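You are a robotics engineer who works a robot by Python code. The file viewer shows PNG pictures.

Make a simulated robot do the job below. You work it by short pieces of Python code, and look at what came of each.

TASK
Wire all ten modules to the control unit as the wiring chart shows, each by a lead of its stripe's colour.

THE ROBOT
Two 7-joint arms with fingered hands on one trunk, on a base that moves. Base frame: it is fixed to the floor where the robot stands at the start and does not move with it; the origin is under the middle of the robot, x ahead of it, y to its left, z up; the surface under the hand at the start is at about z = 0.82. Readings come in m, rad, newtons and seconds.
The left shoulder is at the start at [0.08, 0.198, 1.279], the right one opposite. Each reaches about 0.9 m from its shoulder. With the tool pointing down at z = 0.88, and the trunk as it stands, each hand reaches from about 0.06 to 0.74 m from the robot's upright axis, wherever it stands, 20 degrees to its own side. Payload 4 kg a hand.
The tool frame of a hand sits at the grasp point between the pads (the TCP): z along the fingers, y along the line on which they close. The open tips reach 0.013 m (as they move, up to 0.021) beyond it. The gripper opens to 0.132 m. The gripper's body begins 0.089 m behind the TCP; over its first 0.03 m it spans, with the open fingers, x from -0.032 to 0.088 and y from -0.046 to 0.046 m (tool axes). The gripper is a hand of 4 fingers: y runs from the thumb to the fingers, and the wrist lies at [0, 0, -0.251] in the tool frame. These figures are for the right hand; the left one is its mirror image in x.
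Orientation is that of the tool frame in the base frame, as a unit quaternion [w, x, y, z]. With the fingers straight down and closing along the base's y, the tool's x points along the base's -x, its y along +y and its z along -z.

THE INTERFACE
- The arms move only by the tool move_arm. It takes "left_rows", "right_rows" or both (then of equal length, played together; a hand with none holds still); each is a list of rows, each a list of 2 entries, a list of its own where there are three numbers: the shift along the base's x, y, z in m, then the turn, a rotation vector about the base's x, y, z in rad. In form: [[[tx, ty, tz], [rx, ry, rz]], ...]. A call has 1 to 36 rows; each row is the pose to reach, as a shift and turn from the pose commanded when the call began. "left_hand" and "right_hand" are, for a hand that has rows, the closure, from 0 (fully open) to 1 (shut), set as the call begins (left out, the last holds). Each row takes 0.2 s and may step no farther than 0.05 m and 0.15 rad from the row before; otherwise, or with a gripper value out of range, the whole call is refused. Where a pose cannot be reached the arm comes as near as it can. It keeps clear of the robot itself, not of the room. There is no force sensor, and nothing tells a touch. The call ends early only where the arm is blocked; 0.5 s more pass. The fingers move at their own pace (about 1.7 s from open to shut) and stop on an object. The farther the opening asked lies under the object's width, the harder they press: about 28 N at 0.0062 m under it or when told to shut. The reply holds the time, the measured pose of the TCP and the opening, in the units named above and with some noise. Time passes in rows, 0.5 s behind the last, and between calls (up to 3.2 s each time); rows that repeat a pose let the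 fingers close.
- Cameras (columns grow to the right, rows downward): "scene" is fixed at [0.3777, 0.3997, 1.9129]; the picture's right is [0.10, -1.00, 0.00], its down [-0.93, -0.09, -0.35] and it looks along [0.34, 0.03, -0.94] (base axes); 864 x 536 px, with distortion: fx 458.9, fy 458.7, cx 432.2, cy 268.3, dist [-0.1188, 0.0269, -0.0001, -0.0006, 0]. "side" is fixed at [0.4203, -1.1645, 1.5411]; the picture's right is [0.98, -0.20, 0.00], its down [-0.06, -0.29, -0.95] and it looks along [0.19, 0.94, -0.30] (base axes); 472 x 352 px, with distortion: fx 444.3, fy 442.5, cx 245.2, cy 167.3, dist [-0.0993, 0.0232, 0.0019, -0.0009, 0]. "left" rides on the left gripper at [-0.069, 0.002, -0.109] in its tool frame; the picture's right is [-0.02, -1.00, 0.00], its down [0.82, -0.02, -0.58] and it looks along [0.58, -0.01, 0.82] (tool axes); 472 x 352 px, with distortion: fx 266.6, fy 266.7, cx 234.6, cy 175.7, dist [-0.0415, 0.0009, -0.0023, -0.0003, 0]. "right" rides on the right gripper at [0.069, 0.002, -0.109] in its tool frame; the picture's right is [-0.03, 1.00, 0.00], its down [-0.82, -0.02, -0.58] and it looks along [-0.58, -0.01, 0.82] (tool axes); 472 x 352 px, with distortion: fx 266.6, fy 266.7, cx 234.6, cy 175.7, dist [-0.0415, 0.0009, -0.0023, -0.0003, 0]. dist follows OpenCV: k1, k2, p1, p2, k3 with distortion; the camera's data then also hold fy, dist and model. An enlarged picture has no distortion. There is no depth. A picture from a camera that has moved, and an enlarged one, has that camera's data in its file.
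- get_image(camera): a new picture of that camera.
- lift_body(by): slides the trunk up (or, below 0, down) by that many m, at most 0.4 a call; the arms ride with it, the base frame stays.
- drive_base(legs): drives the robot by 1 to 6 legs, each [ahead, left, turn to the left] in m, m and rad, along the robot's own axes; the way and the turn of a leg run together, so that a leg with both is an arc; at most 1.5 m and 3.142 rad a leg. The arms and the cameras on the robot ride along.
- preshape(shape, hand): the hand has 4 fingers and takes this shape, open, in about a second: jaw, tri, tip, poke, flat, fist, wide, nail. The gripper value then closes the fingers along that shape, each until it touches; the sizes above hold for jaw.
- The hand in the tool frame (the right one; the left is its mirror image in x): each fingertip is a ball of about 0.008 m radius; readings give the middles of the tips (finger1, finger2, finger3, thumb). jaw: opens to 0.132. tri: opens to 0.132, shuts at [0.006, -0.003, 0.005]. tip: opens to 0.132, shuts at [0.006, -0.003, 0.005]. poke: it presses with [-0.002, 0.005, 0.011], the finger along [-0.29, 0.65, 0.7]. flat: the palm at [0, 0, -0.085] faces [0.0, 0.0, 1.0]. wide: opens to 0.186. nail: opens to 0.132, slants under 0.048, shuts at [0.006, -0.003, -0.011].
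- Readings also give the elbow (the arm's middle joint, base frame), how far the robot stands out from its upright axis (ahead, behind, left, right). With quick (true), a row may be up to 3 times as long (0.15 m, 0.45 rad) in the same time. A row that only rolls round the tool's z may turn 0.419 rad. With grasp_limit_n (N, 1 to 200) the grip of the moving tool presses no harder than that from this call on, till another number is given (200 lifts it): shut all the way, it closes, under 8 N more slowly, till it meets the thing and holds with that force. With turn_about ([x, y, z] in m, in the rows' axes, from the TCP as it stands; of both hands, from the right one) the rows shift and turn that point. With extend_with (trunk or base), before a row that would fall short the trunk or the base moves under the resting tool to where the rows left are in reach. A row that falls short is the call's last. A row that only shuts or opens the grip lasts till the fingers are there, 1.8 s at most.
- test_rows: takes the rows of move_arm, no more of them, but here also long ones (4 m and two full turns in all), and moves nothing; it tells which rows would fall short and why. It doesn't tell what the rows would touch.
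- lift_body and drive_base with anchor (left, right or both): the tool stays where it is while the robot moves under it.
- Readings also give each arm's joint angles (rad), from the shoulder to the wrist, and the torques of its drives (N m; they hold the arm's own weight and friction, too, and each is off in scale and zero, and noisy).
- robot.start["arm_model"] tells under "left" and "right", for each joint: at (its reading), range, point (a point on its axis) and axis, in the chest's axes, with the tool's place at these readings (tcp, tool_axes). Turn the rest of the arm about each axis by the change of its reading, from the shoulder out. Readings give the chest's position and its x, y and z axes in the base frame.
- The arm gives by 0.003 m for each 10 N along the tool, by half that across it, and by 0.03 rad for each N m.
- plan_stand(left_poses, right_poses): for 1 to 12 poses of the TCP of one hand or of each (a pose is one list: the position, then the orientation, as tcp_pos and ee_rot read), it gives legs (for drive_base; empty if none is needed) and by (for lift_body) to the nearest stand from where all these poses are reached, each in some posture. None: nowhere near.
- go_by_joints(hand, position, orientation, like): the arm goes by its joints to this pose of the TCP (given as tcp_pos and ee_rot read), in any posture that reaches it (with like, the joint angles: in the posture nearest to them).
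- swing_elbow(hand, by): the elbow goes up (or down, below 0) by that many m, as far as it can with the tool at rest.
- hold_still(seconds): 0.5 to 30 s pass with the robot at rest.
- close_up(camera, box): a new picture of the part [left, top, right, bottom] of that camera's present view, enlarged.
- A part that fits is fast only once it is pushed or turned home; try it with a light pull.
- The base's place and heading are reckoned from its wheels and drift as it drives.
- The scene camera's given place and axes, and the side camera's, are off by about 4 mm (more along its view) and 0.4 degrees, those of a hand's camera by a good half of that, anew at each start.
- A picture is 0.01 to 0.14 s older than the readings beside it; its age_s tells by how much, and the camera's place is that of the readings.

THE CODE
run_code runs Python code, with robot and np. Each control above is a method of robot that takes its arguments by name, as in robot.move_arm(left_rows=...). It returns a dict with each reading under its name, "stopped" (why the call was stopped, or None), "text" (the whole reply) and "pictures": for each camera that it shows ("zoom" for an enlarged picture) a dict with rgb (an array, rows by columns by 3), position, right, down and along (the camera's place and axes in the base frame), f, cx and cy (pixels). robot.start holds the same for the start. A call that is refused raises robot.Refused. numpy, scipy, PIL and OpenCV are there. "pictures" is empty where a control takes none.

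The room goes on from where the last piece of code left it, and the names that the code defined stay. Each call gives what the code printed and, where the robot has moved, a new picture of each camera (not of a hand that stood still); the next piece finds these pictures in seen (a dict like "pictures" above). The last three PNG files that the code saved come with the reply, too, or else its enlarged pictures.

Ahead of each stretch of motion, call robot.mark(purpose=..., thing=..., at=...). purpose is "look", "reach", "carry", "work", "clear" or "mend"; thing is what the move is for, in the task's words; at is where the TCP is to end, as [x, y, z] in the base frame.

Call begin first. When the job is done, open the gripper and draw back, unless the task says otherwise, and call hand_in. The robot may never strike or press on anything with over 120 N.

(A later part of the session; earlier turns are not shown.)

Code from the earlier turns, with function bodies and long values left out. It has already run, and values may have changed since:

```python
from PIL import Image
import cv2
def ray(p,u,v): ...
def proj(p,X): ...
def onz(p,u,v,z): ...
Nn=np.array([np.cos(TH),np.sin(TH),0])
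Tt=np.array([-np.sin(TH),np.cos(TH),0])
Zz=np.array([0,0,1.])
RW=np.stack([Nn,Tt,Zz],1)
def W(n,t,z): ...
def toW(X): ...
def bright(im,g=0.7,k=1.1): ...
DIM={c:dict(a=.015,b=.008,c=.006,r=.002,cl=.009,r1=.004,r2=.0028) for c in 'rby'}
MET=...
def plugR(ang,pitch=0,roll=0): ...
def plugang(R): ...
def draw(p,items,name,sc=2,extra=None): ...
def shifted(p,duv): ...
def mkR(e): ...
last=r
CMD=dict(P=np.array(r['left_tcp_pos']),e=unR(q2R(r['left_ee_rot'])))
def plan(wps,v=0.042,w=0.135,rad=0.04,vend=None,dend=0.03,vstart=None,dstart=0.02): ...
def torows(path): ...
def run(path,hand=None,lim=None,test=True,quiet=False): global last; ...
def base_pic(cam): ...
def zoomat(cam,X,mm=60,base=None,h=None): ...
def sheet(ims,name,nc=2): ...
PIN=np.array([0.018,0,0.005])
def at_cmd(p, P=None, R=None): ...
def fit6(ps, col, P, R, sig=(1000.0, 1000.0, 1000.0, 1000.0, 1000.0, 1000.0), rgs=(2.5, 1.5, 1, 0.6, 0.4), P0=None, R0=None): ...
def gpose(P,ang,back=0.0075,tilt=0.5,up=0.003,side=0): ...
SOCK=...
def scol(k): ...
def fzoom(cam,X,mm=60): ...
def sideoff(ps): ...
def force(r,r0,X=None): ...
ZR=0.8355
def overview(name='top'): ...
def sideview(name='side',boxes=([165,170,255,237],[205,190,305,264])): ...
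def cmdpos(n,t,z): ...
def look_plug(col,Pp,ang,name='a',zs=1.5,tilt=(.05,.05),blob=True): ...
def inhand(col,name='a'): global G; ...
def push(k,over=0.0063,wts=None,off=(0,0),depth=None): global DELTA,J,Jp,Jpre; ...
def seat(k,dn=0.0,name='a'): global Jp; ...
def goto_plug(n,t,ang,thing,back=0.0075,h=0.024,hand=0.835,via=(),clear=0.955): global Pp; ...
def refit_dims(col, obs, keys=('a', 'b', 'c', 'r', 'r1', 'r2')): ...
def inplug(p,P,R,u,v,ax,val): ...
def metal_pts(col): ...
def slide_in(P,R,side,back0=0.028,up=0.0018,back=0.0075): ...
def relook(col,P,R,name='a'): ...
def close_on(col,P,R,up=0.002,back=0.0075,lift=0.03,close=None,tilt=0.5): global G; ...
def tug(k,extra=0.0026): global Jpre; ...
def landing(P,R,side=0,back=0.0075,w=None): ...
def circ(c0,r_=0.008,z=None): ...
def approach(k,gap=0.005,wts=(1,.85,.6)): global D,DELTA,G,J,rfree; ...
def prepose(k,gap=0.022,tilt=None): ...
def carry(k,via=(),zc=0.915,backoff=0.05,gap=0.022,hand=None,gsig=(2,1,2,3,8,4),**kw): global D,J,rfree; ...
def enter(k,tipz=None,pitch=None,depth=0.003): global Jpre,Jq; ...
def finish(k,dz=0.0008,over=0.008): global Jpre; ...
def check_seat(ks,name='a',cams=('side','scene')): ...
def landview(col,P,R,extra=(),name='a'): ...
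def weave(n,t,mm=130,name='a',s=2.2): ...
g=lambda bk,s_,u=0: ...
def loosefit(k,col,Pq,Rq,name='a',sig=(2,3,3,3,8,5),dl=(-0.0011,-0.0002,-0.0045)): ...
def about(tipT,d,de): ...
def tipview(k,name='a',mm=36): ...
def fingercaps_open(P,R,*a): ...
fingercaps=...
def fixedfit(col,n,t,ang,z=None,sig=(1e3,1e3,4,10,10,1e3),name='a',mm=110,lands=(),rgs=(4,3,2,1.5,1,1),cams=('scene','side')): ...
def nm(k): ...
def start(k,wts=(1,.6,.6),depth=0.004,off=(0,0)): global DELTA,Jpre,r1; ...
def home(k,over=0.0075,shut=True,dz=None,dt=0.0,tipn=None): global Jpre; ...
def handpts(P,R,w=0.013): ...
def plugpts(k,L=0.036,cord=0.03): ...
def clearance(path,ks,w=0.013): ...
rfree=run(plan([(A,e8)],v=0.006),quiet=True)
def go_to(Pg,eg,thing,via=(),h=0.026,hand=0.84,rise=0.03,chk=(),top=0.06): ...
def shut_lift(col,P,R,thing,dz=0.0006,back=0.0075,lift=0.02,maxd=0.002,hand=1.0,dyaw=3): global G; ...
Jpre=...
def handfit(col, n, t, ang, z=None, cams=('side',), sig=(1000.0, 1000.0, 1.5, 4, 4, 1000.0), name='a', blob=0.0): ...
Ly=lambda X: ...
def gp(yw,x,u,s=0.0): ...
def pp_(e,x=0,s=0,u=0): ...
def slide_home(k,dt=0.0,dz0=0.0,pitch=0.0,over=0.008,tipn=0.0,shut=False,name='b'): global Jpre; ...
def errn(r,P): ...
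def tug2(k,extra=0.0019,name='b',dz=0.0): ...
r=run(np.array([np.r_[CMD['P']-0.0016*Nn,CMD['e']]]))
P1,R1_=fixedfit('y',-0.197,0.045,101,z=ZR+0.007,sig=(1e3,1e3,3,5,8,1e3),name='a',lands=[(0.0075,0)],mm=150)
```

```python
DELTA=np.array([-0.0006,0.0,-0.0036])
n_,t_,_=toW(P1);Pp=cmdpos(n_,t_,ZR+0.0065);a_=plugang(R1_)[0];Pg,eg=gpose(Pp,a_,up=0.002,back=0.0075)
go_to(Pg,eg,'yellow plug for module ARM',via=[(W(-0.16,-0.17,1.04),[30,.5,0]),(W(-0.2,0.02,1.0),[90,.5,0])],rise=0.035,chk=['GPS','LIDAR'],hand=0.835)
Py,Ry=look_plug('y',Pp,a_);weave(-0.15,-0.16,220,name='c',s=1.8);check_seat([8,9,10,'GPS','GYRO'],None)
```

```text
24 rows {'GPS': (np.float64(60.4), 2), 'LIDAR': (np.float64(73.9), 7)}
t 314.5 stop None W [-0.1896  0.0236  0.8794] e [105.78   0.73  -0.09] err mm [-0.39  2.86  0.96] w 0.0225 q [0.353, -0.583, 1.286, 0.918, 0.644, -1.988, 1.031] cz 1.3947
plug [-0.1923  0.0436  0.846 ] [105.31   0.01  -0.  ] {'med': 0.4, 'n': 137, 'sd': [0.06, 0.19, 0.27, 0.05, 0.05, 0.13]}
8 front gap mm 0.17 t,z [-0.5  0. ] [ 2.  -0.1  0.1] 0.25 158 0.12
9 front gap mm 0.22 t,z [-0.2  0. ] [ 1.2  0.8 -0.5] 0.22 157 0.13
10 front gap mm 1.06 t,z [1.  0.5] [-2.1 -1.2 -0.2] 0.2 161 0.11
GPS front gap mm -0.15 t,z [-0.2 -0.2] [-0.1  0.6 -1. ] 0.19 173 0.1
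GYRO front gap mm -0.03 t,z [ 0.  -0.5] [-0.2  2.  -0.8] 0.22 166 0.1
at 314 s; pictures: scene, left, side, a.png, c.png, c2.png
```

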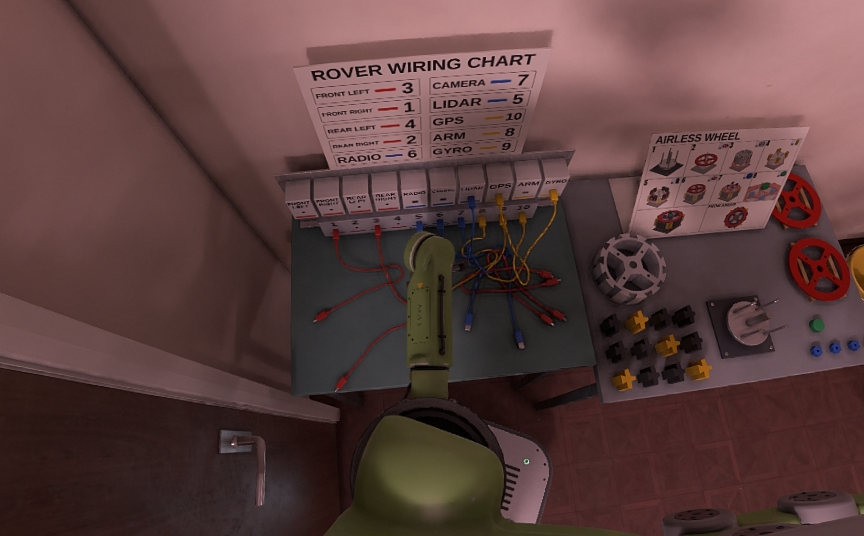

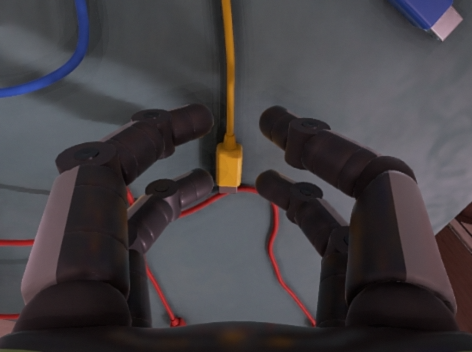

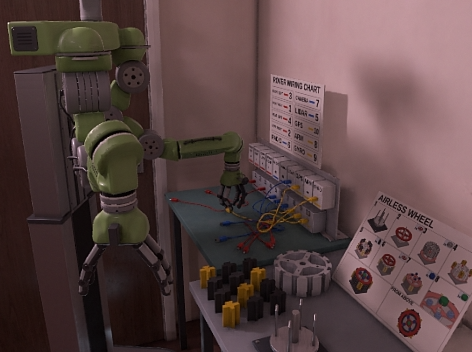

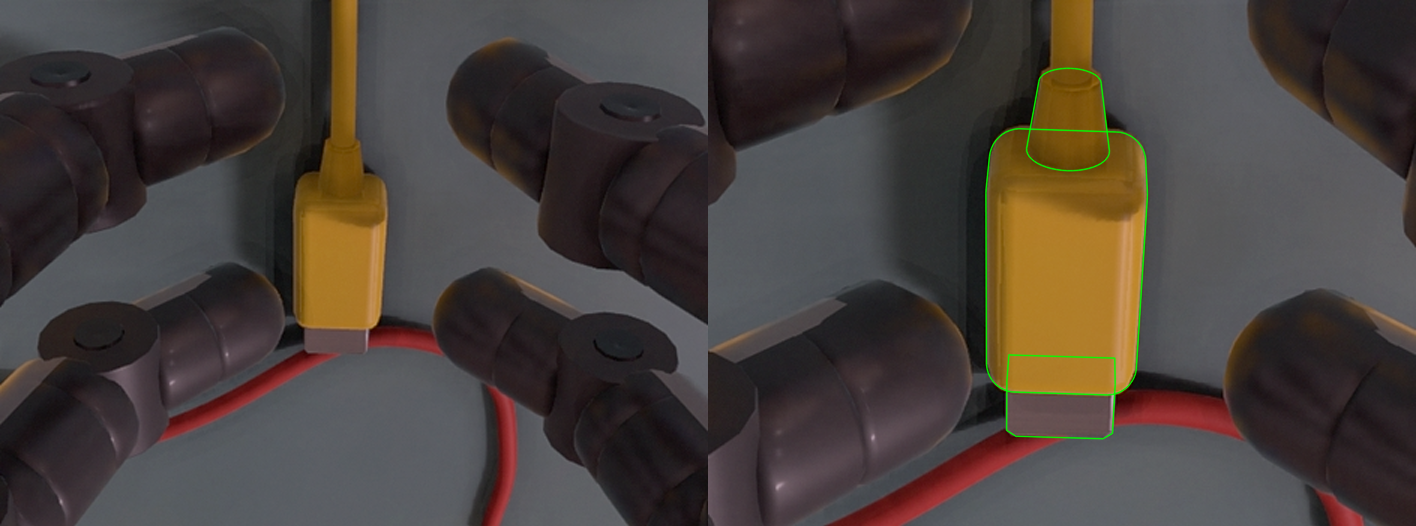

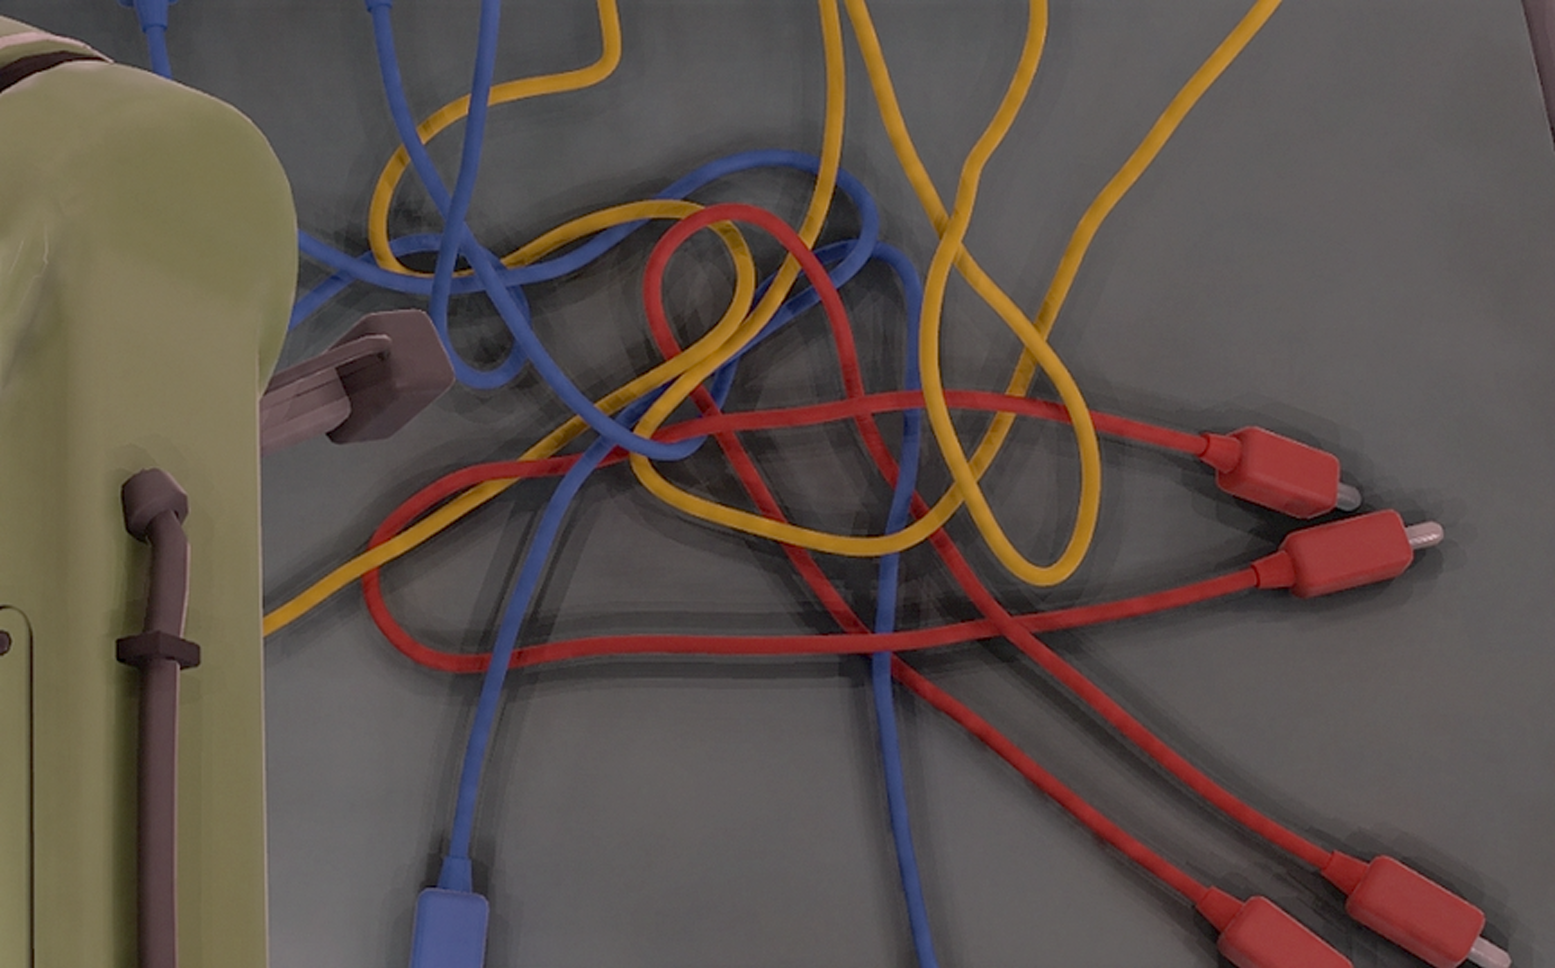

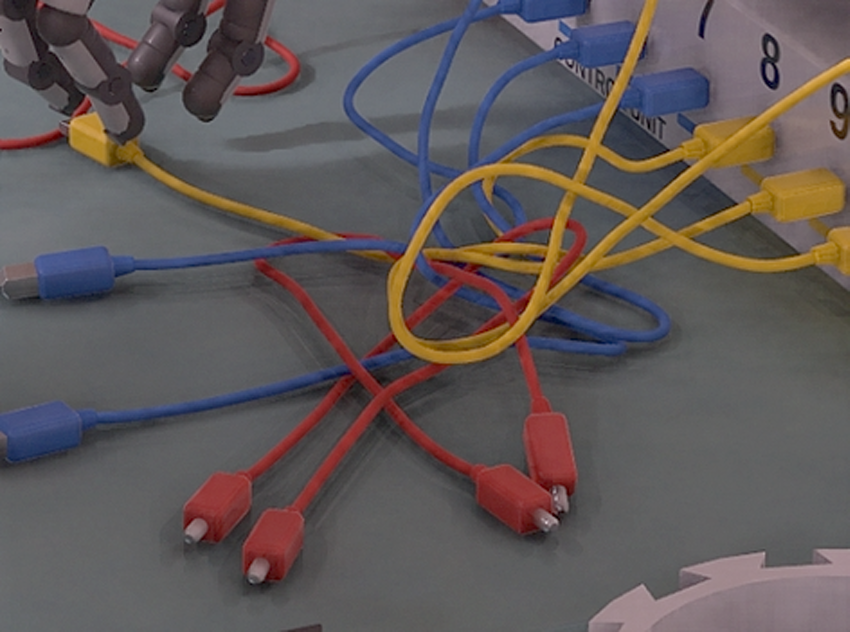

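```python
import inspect
names=['plan','run','stay','mkR','force','clearance','cmdpos','gpose','go_to','shut_lift','close_on','carry','start','home','slide_home','approach','push','tug2','check_seat']
print(DIM,MET,PIN)
print({k:np.round(v,4).tolist() for k,v in SOCK.items()})
overview()
```

```text
{'r': {'a': np.float64(0.01385656459178612), 'b': np.float64(0.0068689636971274925), 'c': np.float64(0.006201857095302306), 'r': np.float64(0.002872037896676958), 'cl': 0.0075, 'r1': np.float64(0.004284646001761847), 'r2': np.float64(0.0030581370886787035)}, 'b': {'a': np.float64(0.013874760175387985), 'b': np.float64(0.007933999293540505), 'c': np.float64(0.006480089412828006), 'r': np.float64(0.0031511791669292808), 'cl': 0.0075, 'r1': np.float64(0.004050572839568597), 'r2': np.float64(0.002966976038567779)}, 'y': {'a': np.float64(0.013813688948631836), 'b': np.float64(0.00806267951910096), 'c': np.float64(0.006380721771549057), 'r': np.float64(0.003157094474460696), 'cl': 0.0075, 'r1': np.float64(0.004154600858458671), 'r2': np.float64(0.0030394927607281116)}} {'r': {'l': 0.0092, 'w': 0.0025, 'h': 0.0025, 'ch': 0.002}, 'b': {'l': 0.0135, 'w': 0.0061, 'h': 0.0043, 'ch': 0.0027}, 'y': {'l': 0.0087, 'w': 0.0059, 'h': 0.0024, 'ch': 0.0018, 'cv': 0.0012}} [0.018 0.    0.005]
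{1: [0.0, 0.234, 0.881], 2: [0.0, 0.182, 0.881], 3: [0.0, 0.13, 0.881], 4: [0.0, 0.078, 0.881], 5: [0.0, 0.026, 0.881], 6: [0.0, -0.026, 0.881], 7: [0.0, -0.078, 0.881], 8: [0.0, -0.13, 0.881], 9: [0.0, -0.182, 0.881], 10: [0.0, -0.234, 0.881], 'FL': [0.0002, 0.288, 0.9862], 'FR': [0.0002, 0.224, 0.9862], 'RL': [0.0002, 0.16, 0.9862], 'RR': [0.0002, 0.096, 0.9862], 'RADIO': [0.0002, 0.032, 0.9862], 'CAMERA': [0.0002, -0.032, 0.9862], 'LIDAR': [0.0002, -0.096, 0.9862], 'GPS': [0.0002, -0.16, 0.9862], 'ARM': [0.0002, -0.224, 0.9862], 'GYRO': [0.0002, -0.288, 0.9862]}
at 314 s; pictures: top.png
```

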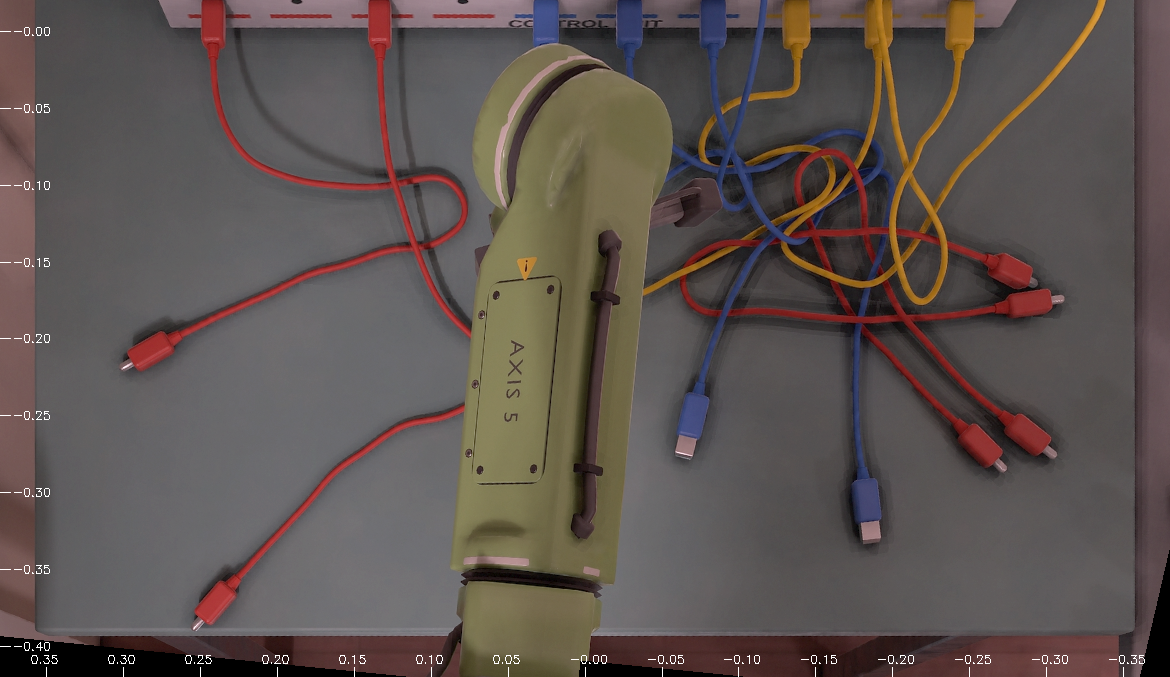

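```python
for _ in range(2): check_seat([8,9,10,'GPS','GYRO'],'a')
print(toW(CMD['P']),CMD['e'],DELTA)
```

```text
8 front gap mm 0.16 t,z [-0.5  0. ] [ 2.  -0.2  0.1] 0.26 159 0.11
9 front gap mm 0.22 t,z [-0.3  0. ] [ 1.1  0.7 -0.5] 0.23 157 0.13
10 front gap mm 1.08 t,z [1.  0.5] [-2.2 -1.1 -0.3] 0.18 161 0.11
GPS front gap mm -0.15 t,z [-0.1 -0.2] [-0.   0.5 -1. ] 0.18 172 0.1
GYRO front gap mm -0.03 t,z [ 0.  -0.5] [-0.2  2.  -0.8] 0.22 166 0.1
8 front gap mm 0.17 t,z [-0.5  0. ] [ 2.  -0.2  0.2] 0.24 158 0.12
9 front gap mm 0.21 t,z [-0.3  0. ] [ 1.1  0.8 -0.5] 0.22 157 0.13
10 front gap mm 1.06 t,z [1.  0.5] [-2.1 -1.2 -0.2] 0.19 161 0.11
GPS front gap mm -0.15 t,z [-0.2 -0.2] [-0.   0.5 -1. ] 0.16 172 0.1
GYRO front gap mm -0.03 t,z [ 0.  -0.5] [-0.2  2.  -0.8] 0.22 166 0.1
[-0.1892  0.0207  0.8784] [106.0186   0.5      0.    ] [-0.0006  0.     -0.0036]
at 314 s; pictures: a.png
```

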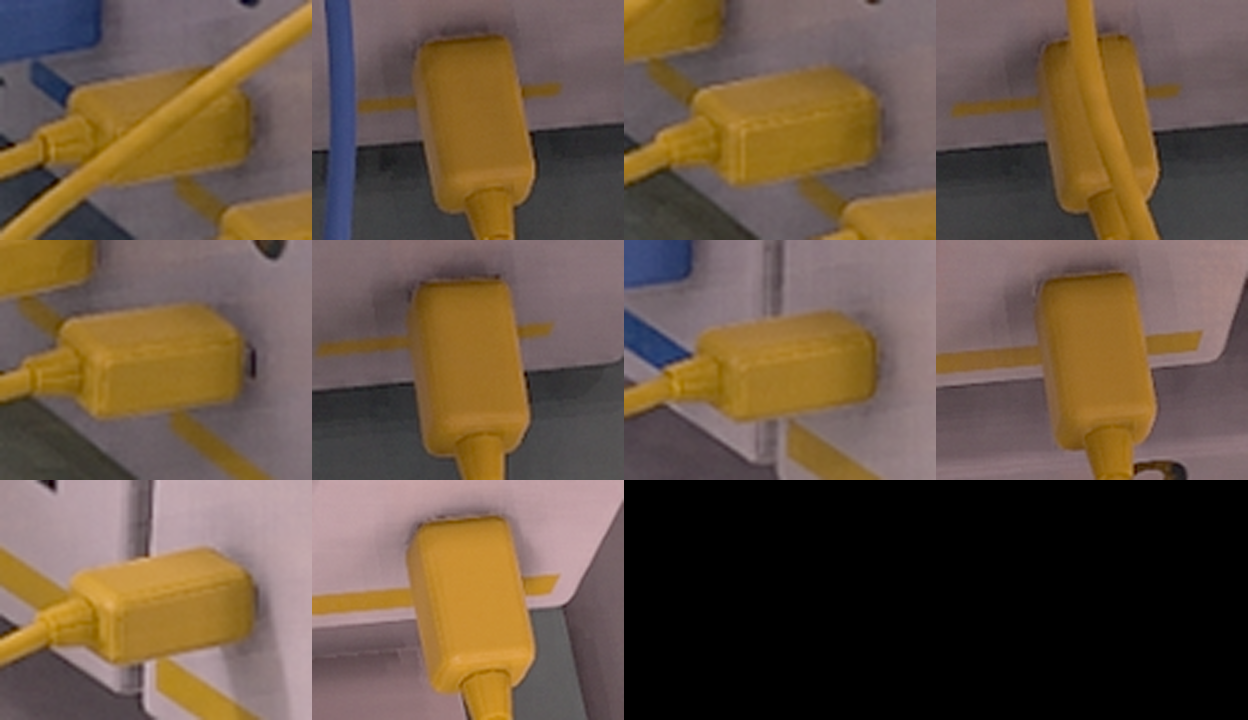

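```python
sideview()
for e in ([0,3,0],[0,8,-3],[0,8,-5],[0,12,-4],[0,5,-5]):
    e=np.array(e,float);Pp=cmdpos(-0.0255,-0.2335,0.8815);P=Pp-mkR(e)@PIN
    print(e,clearance(np.array([np.r_[P,e]]),['GPS','GYRO',9],0.019))
```

```text
[0. 3. 0.] {'GPS': (np.float64(18.2), 0), 'GYRO': (np.float64(-0.7), 0), 9: (np.float64(4.1), 0)}
[ 0.  8. -3.] {'GPS': (np.float64(15.0), 0), 'GYRO': (np.float64(7.4), 0), 9: (np.float64(2.3), 0)}
[ 0.  8. -5.] {'GPS': (np.float64(11.9), 0), 'GYRO': (np.float64(10.8), 0), 9: (np.float64(1.1), 0)}
[ 0. 12. -4.] {'GPS': (np.float64(16.6), 0), 'GYRO': (np.float64(12.8), 0), 9: (np.float64(1.7), 0)}
[ 0.  5. -5.] {'GPS': (np.float64(10.3), 0), 'GYRO': (np.float64(9.0), 0), 9: (np.float64(1.0), 0)}
at 314 s; pictures: side.png
```

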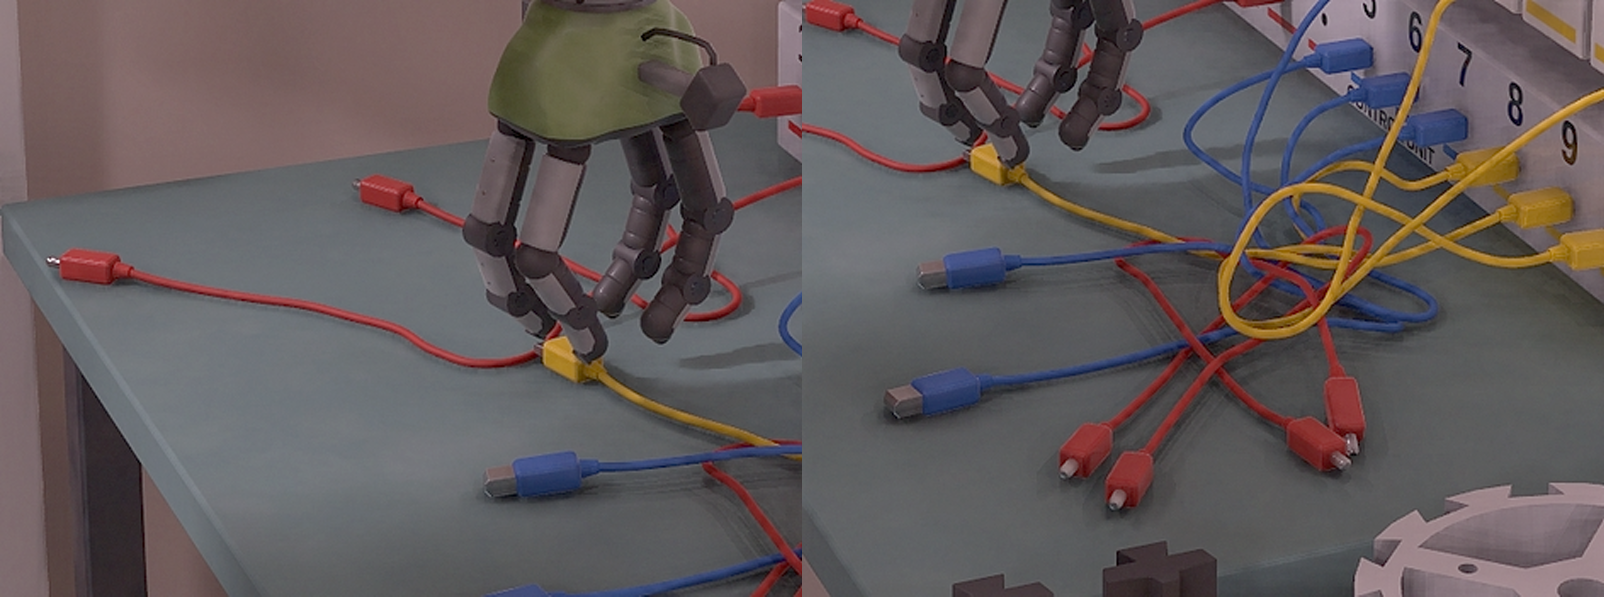

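```python
X=W(-0.09,-0.23,0.92)
pS=fzoom('scene',X,240);pD=fzoom('side',X,240)
Image.fromarray(bright(pS['rgb'],.65)).save('a.png');Image.fromarray(cv2.resize(bright(pD['rgb'],.65),None,fx=2,fy=2,interpolation=cv2.INTER_CUBIC)).save('b.png')
print(pS['rgb'].shape,pD['rgb'].shape);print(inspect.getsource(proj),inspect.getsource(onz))
```

```text
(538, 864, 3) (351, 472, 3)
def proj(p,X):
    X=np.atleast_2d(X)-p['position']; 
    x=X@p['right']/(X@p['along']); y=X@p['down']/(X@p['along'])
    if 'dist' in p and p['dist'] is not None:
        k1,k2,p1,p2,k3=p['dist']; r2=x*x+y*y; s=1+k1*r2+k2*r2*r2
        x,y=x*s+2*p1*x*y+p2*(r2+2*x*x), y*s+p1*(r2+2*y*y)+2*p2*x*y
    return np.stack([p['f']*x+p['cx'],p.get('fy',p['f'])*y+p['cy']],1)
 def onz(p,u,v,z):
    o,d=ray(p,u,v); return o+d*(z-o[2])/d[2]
at 314 s; pictures: a.png, b.png
```

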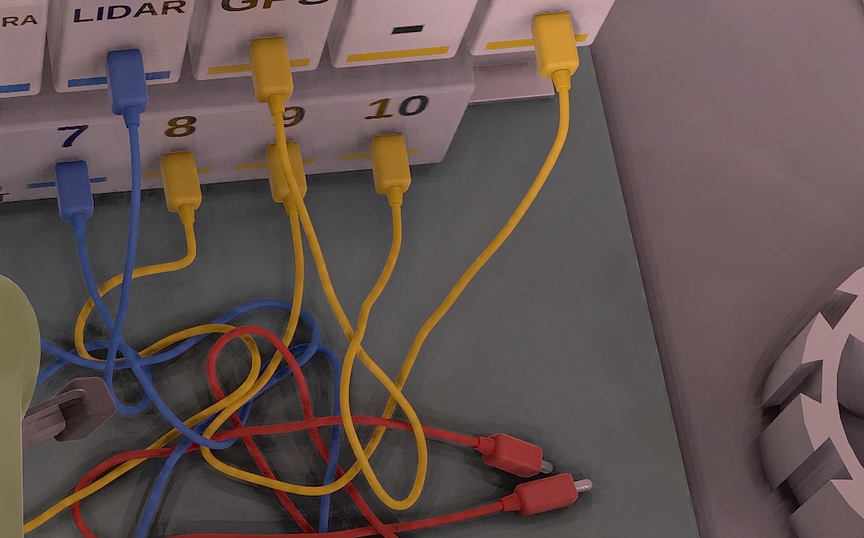

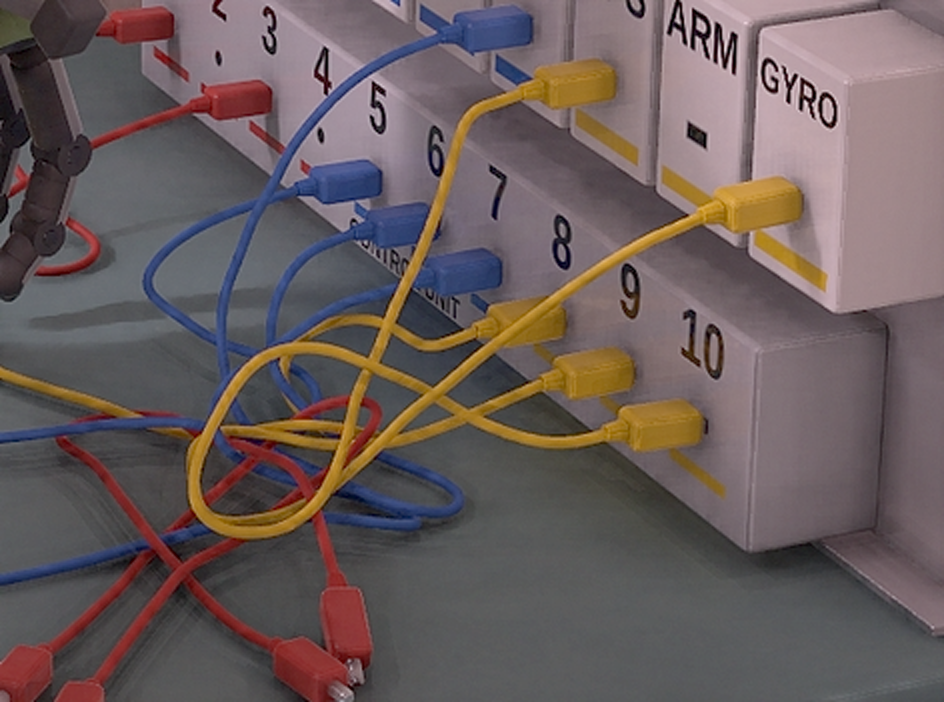

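```python
def tri_curve(pS,uS,pD,uD):
    uD=np.array(uD,float)/2;s=np.r_[0,np.cumsum(np.linalg.norm(np.diff(uD,axis=0),axis=1))];ss=np.linspace(0,s[-1],400);U=np.stack([np.interp(ss,s,uD[:,k]) for k in (0,1)],1)
    out=[]
    for u in uS:
        o,d=ray(pS,*u);d=d/np.linalg.norm(d);best=(9,None)
        for v in U:
            o2,d2=ray(pD,*v);d2=d2/np.linalg.norm(d2);x=np.linalg.lstsq(np.c_[d,-d2],o2-o,rcond=None)[0];A=o+x[0]*d;B=o2+x[1]*d2;e_=np.linalg.norm(A-B)
            if e_<best[0]: best=(e_,(A+B)/2)
        out.append(best[1]);print(toW(best[1]),round(best[0]*1e3,1))
    return np.array(out)
print('gyro');cG=tri_curve(pS,[(563,95),(560,145),(535,190),(500,242),(460,288),(425,332),(405,375),(385,420),(360,465)],pD,[(700,216),(640,243),(570,290),(510,335),(450,383),(400,425),(350,475),(300,512),(250,524)])
print('gps');cP=tri_curve(pS,[(279,110),(287,160),(305,220),(322,280),(345,335),(380,375),(412,420)],pD,[(520,94),(480,108),(458,140),(440,210),(410,280),(380,350),(355,410),(335,480),(305,520)])
print('p10');cT=tri_curve(pS,[(397,215),(392,260),(370,300),(358,340),(346,390),(350,440)],pD,[(600,435),(530,440),(480,422),(420,385),(370,360),(310,347),(260,360),(220,400),(195,460)])
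def dens(C,step=0.004):
    s=np.r_[0,np.cumsum(np.linalg.norm(np.diff(C,axis=0),axis=1))];ss=np.arange(0,s[-1],step);return np.stack([np.interp(ss,s,C[:,k]) for k in range(3)],1)
def cordclear(p,C,w=0.019):
    H,rc=handpts(p[:3]+RW@DELTA,mkR(p[3:]),w);d=np.linalg.norm(H[:,None]-dens(C)[None],axis=2)-rc[:,None]-0.002;return round(d.min()*1e3,1)
for e in ([0,3,-4],[0,8,-4],[0,8,-8],[-10,5,-5],[-20,5,-5],[-20,8,-3],[10,5,-5],[0,0,-6]):
    e=np.array(e,float);Pp=cmdpos(-0.0255,-0.2335,0.8815);P=Pp-mkR(e)@PIN;p=np.r_[P,e]
    print(e,clearance(np.array([p]),['GPS','GYRO',9],0.019),cordclear(p,cG),cordclear(p,cP))
```

```text
gyro
[-0.0377 -0.2877  0.9836] 0.2
[-0.0581 -0.2845  0.9755] 0.2
[-0.0722 -0.2742  0.9608] 0.2
[-0.0874 -0.26    0.9412] 0.2
[-0.0994 -0.244   0.9208] 0.2
[-0.1116 -0.2296  0.9008] 0.0
[-0.1252 -0.2214  0.8828] 0.1
[-0.1405 -0.2125  0.8655] 0.0
[-0.158  -0.1996  0.8544] 0.0
gps
[-0.0349 -0.1607  0.9854] 2.3
[-0.0554 -0.1622  0.9795] 0.0
[-0.0725 -0.1717  0.9519] 0.1
[-0.0909 -0.1808  0.9248] 0.1
[-0.1096 -0.1924  0.9014] 0.0
[-0.1259 -0.2085  0.8877] 0.1
[-0.1439 -0.2237  0.8716] 0.0
p10
[-0.0424 -0.232   0.8814] 0.1
[-0.0661 -0.2253  0.8823] 0.1
[-0.0908 -0.2083  0.8952] 0.1
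[-0.1158 -0.1961  0.9091] 0.1
[-0.1402 -0.1862  0.911 ] 0.1
[-0.161  -0.1863  0.9014] 0.2
[ 0.  3. -4.] {'GPS': (np.float64(11.4), 0), 'GYRO': (np.float64(6.5), 0), 9: (np.float64(1.6), 0)} -3.1 4.9
[ 0.  8. -4.] {'GPS': (np.float64(13.4), 0), 'GYRO': (np.float64(9.1), 0), 9: (np.float64(1.7), 0)} -7.2 2.2
[ 0.  8. -8.] {'GPS': (np.float64(7.1), 0), 'GYRO': (np.float64(16.1), 0), 9: (np.float64(-0.7), 0)} -4.4 -0.6
[-10.   5.  -5.] {'GPS': (np.float64(7.9), 0), 'GYRO': (np.float64(11.7), 0), 9: (np.float64(1.0), 0)} -4.0 3.4
[-20.   5.  -5.] {'GPS': (np.float64(2.1), 0), 'GYRO': (np.float64(15.3), 0), 9: (np.float64(-1.7), 0)} -3.1 -1.5
[-20.   8.  -3.] {'GPS': (np.float64(3.0), 0), 'GYRO': (np.float64(16.5), 0), 9: (np.float64(-2.1), 0)} -5.9 -0.7
[10.  5. -5.] {'GPS': (np.float64(14.2), 0), 'GYRO': (np.float64(7.4), 0), 9: (np.float64(3.2), 0)} -3.9 4.2
[ 0.  0. -6.] {'GPS': (np.float64(8.0), 0), 'GYRO': (np.float64(10.1), 0), 9: (np.float64(0.3), 0)} 0.9 5.3
at 314 s; pictures: none, as the robot has not moved
```

```python
e10=np.array([0,2.,-5]);P10=cmdpos(-0.0275,-0.2338,0.8812)-mkR(e10)@PIN
c=toW(CMD['P']);e0=CMD['e'].copy()
wps=[(W(-0.19,0.0,0.935),e0-[12,0,0]),(W(-0.185,-0.14,0.975),np.array([35,2,0.])),(W(-0.125,-0.224,0.975),np.array([0,2,-2.])),(W(-0.066,-0.227,0.955),np.array([0,2,-3.])),(P10+0.026*Zz-0.010*Nn,e10)]
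path=plan(wps,rad=0.05,vend=0.015);print(len(path),clearance(path,['GPS','GYRO','LIDAR',9],0.013),[cordclear(p,cG,0.013) for p in path[-9:]],[cordclear(p,cP,0.013) for p in path[-9:]],[cordclear(p,cT,0.013) for p in path[-9:]])
print(robot.test_rows(left_rows=torows(path))['text'])
```

```text
21 {'GPS': (np.float64(10.1), 16), 'GYRO': (np.float64(5.1), 16), 'LIDAR': (np.float64(65.0), 7), 9: (np.float64(27.5), 20)} [np.float64(71.3), np.float64(54.3), np.float64(33.7), np.float64(9.7), np.float64(-2.5), np.float64(-9.4), np.float64(-12.6), np.float64(-12.1), np.float64(-11.4)] [np.float64(51.4), np.float64(44.9), np.float64(35.1), np.float64(15.5), np.float64(7.4), np.float64(4.7), np.float64(0.6), np.float64(-0.6), np.float64(-0.7)] [np.float64(45.4), np.float64(45.7), np.float64(44.9), np.float64(36.4), np.float64(29.3), np.float64(18.8), np.float64(11.8), np.float64(7.6), np.float64(6.2)]
every row is in reach
left fingertips at the last pose, as now bent (base frame): [[0.858, 0.196, 0.911], [0.894, 0.202, 0.913], [0.887, 0.239, 0.909], [0.851, 0.231, 0.908]]
at 314 s; pictures: scene, side
```

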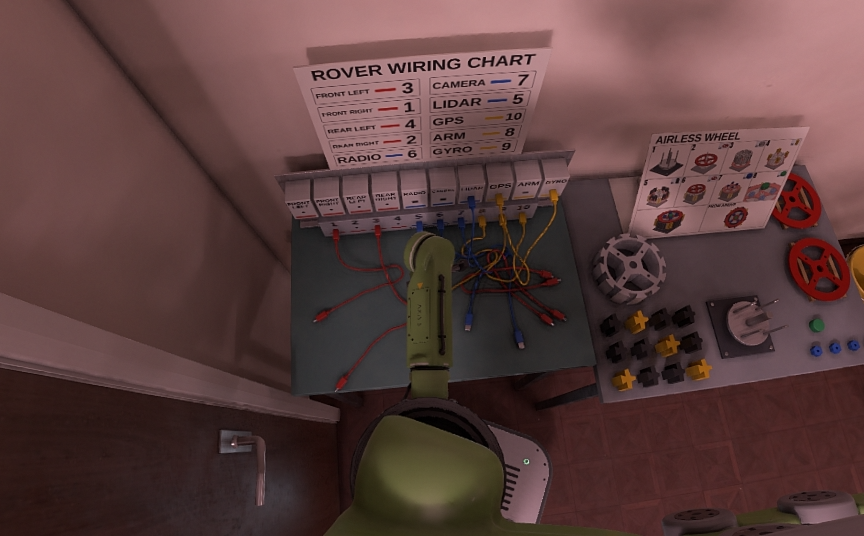

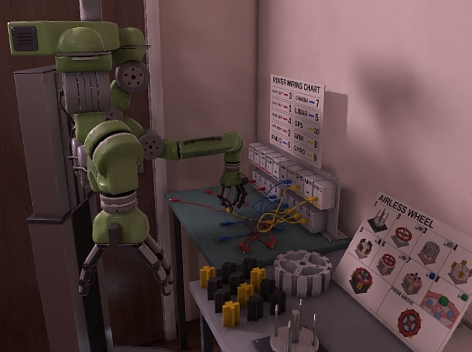

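```python
robot.mark(purpose='mend',thing='yellow plug that stands 1 mm proud in port 10',at=P10.tolist())
rfree=run(path,hand=0.92);print(last['left_fingertips'])
def socklook(k,gap=0.001,name='a'):
    col=scol(k);P=W(*(SOCK[k]-[DIM[col]['a']+gap,0,0]));Pt=CMD['P']+RW@DELTA;Rt=mkR(CMD['e']);b=at_cmd(base_pic('left'),Pt,Rt);pa=at_cmd(zoomat('left',P,60,b),Pt,Rt);w_=last['left_width']/2+0.008
    pa['mask']=[(c0,r_) for c0,r_,s_,x_ in fingercaps(Pt,Rt,w_,w_)]
    P2,R2,inf=fit6([pa],col,P,plugR(0),sig=(3,3,.5,1,2,3),rgs=(3,2,1.5,1,.6));print('seen',toW(P2),'nominal',toW(P),plugang(R2).round(1),inf)
    ps=fzoom('side',P-0.03*Nn+0.04*Zz,260);sheet([draw(pa,[(col,P2,R2)],None,1.5),cv2.resize(bright(ps['rgb'],.65),(708,528),interpolation=cv2.INTER_CUBIC)],name);return P2,R2
P2,R2=socklook(10)
```

```text
t 319.2 stop None W [-0.0563 -0.2322  0.916 ] e [ 0.06  2.05 -4.93] err mm [-1.27  1.2   0.85] w 0.0105 q [-0.058, 0.433, 0.63, 0.55, 0.651, -1.862, -0.473] cz 1.392
[[-0.0181, 0.0135, 0.0045], [0.0172, 0.0131, 0.0047], [0.0178, -0.0128, 0.0053], [-0.0179, -0.0149, 0.0053]]
seen [-0.0145 -0.2331  0.8805] nominal [-0.0148 -0.234   0.881 ] [-2.7  0.8 -0. ] {'med': 0.3, 'n': 89, 'sd': [0.33, 0.05, 0.41, 0.63, 0.78, 0.18]}
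at 319 s; pictures: scene, left, side, a.png
```

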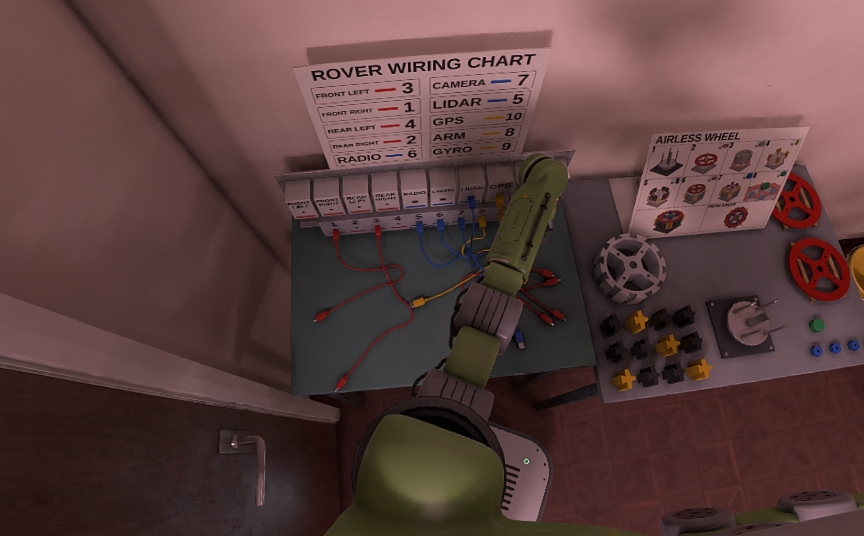

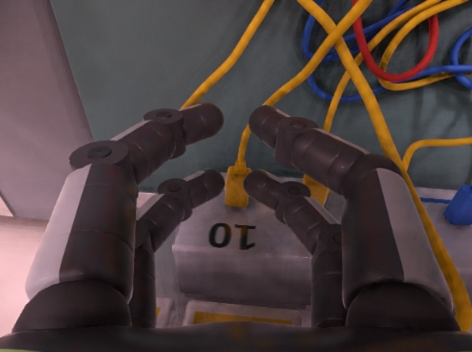

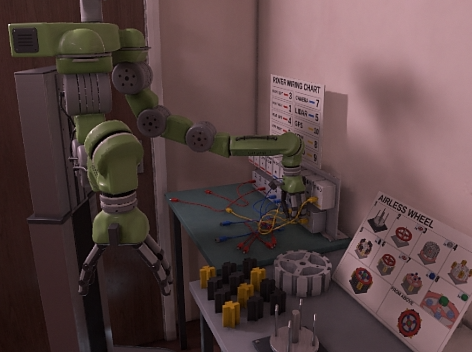

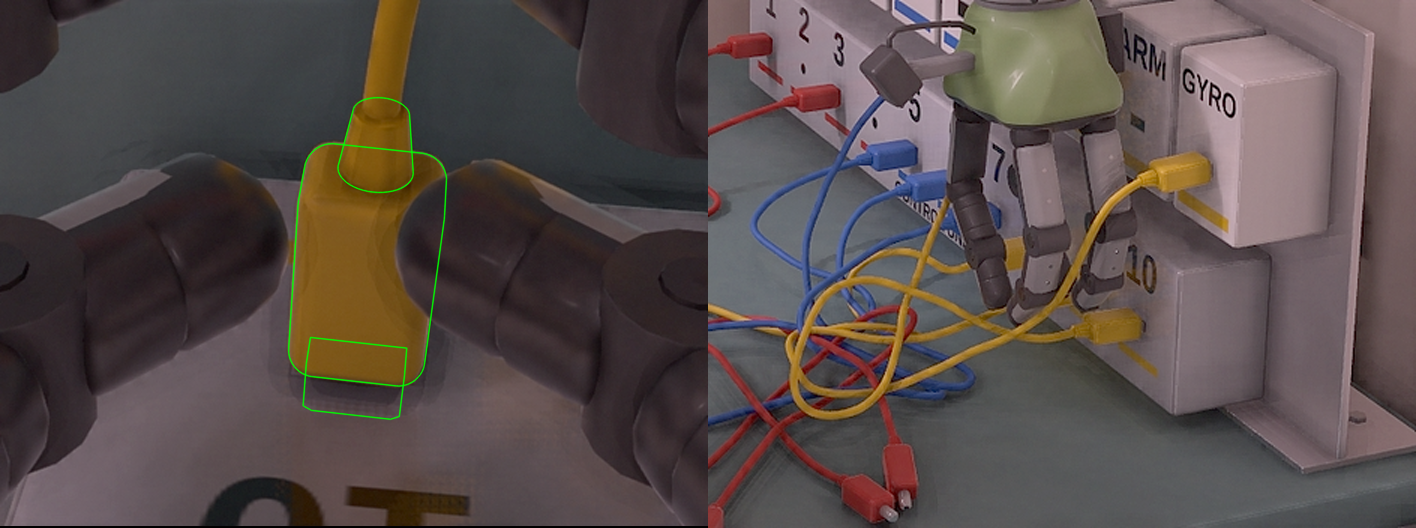

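```python
robot.mark(purpose='mend',thing='press the yellow plug fully home in port 10',at=(P10+0.002*Nn).tolist())
P10=cmdpos(-0.0278,-0.2340,0.8810)-mkR(e10)@PIN
rfree=run(plan([(P10+0.014*Zz-0.002*Nn,e10),(P10,e10)],v=0.009,vend=0.006,dend=0.006,rad=0.006),hand=0.86)
rows=[np.r_[P10,e10]]*3+[np.r_[P10+0.009*u*Nn,e10+[0,0.5*u,0]] for u in (1/3,2/3,1)]
r=run(np.array(rows),hand=1.0);print(force(r,rfree),r['left_fingertips']);tipview(10,'a',mm=50);check_seat([10],'b',cams=('side',))
```

```text
t 320.7 stop None W [-0.0451 -0.2328  0.8896] e [ 0.06  2.03 -5.04] err mm [0.23 0.8  0.65] w 0.0191 q [-0.049, 0.529, 0.497, 0.497, 0.597, -1.74, -0.543] cz 1.392
t 323.2 stop None W [-0.0436 -0.2321  0.8878] e [-0.16  2.17 -4.94] err mm [-7.2   1.5  -1.15] w 0.0 q [-0.044, 0.572, 0.456, 0.473, 0.585, -1.716, -0.564] cz 1.3922
(array([12.7,  0.3, -0.6]), 3.2) [[-0.0183, 0.006, 0.0042], [0.0177, 0.0131, 0.0052], [0.0178, -0.0124, 0.0046], [-0.015, -0.005, 0.0064]]
10 front gap mm -1.56 t,z [-0.  -0.1] [0.1 0.6 0. ] 0.26 11 1.08
at 323 s; pictures: scene, left, side, a.png, b.png
```

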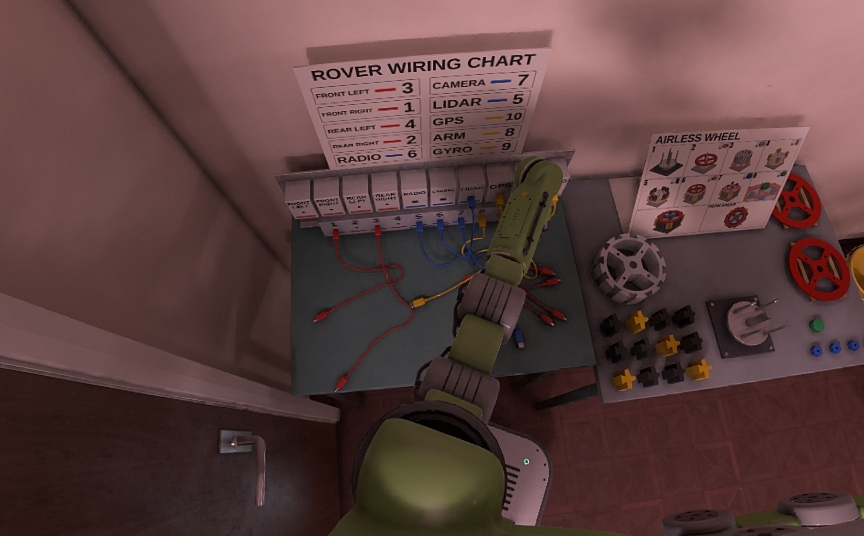

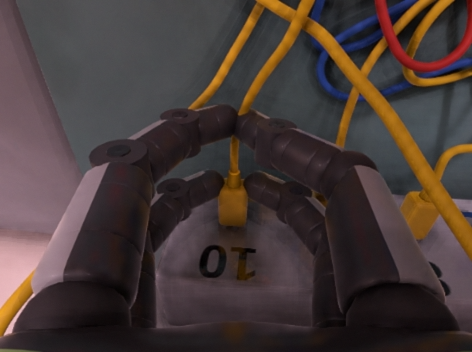

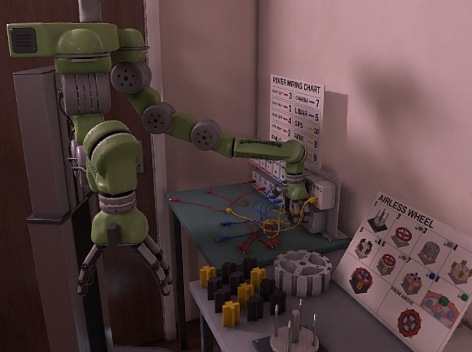

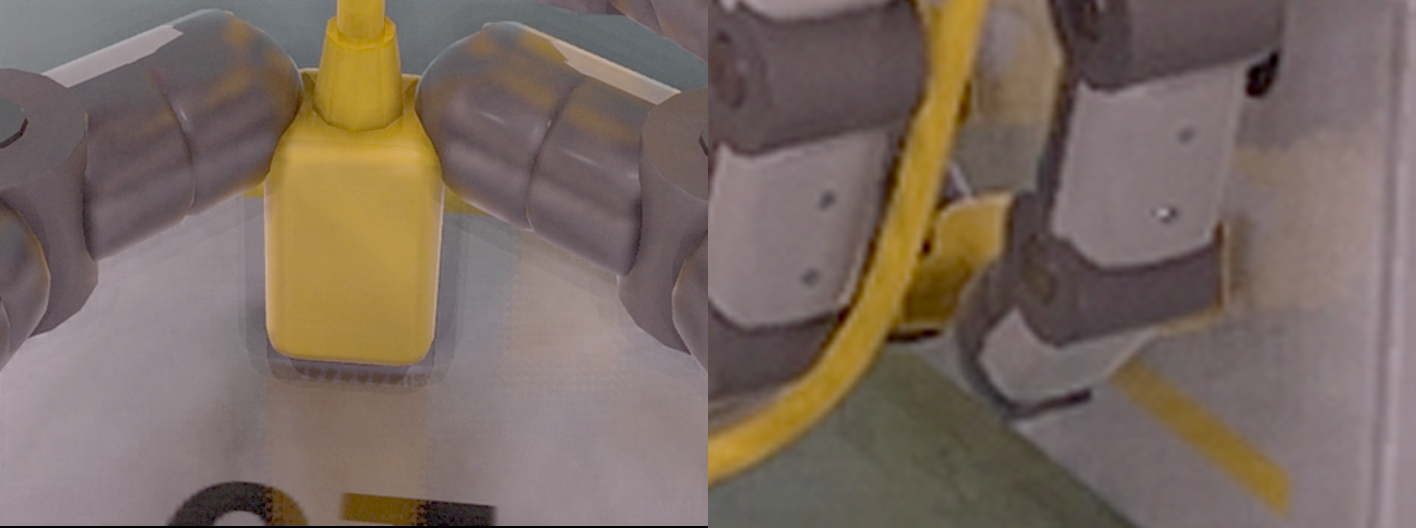

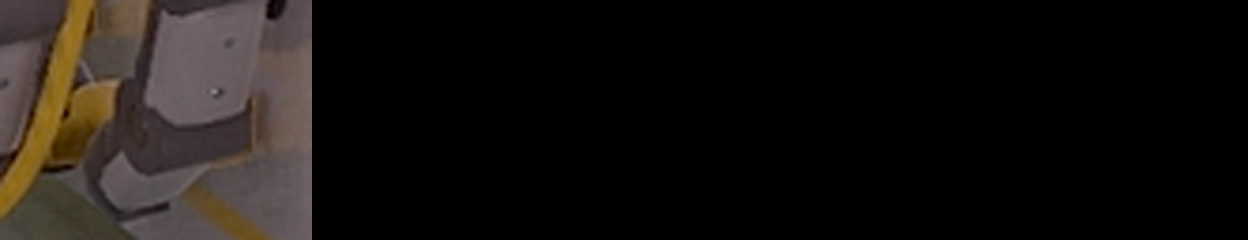

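```python
P=W(*(SOCK[10]-[DIM['y']['a'],0,0]));ps=fzoom('side',P);ps=shifted(ps,sideoff(ps));q=dict(ps);q['rgb']=bright(ps['rgb'],.7);u=proj(ps,P)[0]*6;y0=max(0,int(u[1]-264));x0=max(0,int(u[0]-354))
sheet([draw(q,[],None,6)[y0:y0+528,x0:x0+708],draw(q,[('y',P,plugR(0))],None,6)[y0:y0+528,x0:x0+708]],'a')
```

```text
at 323 s; pictures: a.png
```

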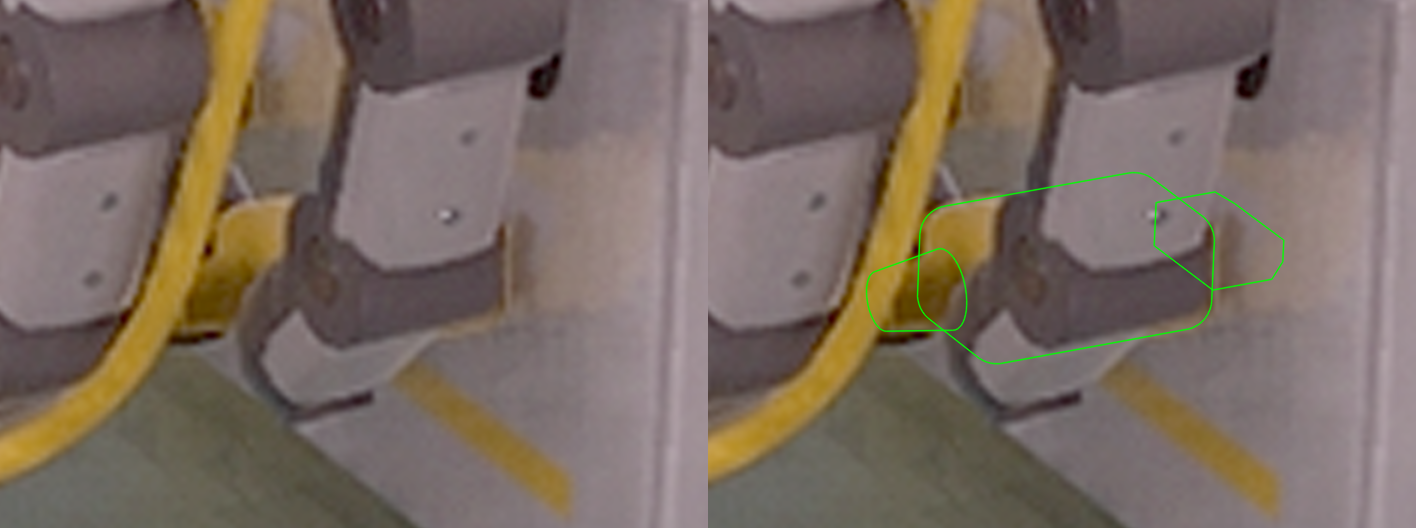

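```python
tug2(10,extra=0.0033)
```

```text
t 324.4 stop None W [-0.0445 -0.2327  0.8875] e [-0.03  2.51 -4.97] err mm [ 0.9   0.87 -1.45] w 0.0 q [-0.049, 0.525, 0.499, 0.501, 0.59, -1.735, -0.546] cz 1.3912
pull 5.3 6.7 9.0 (array([-4. ,  0.4,  2.2]), 3.5)
at 324 s; pictures: scene, side, b.png
```

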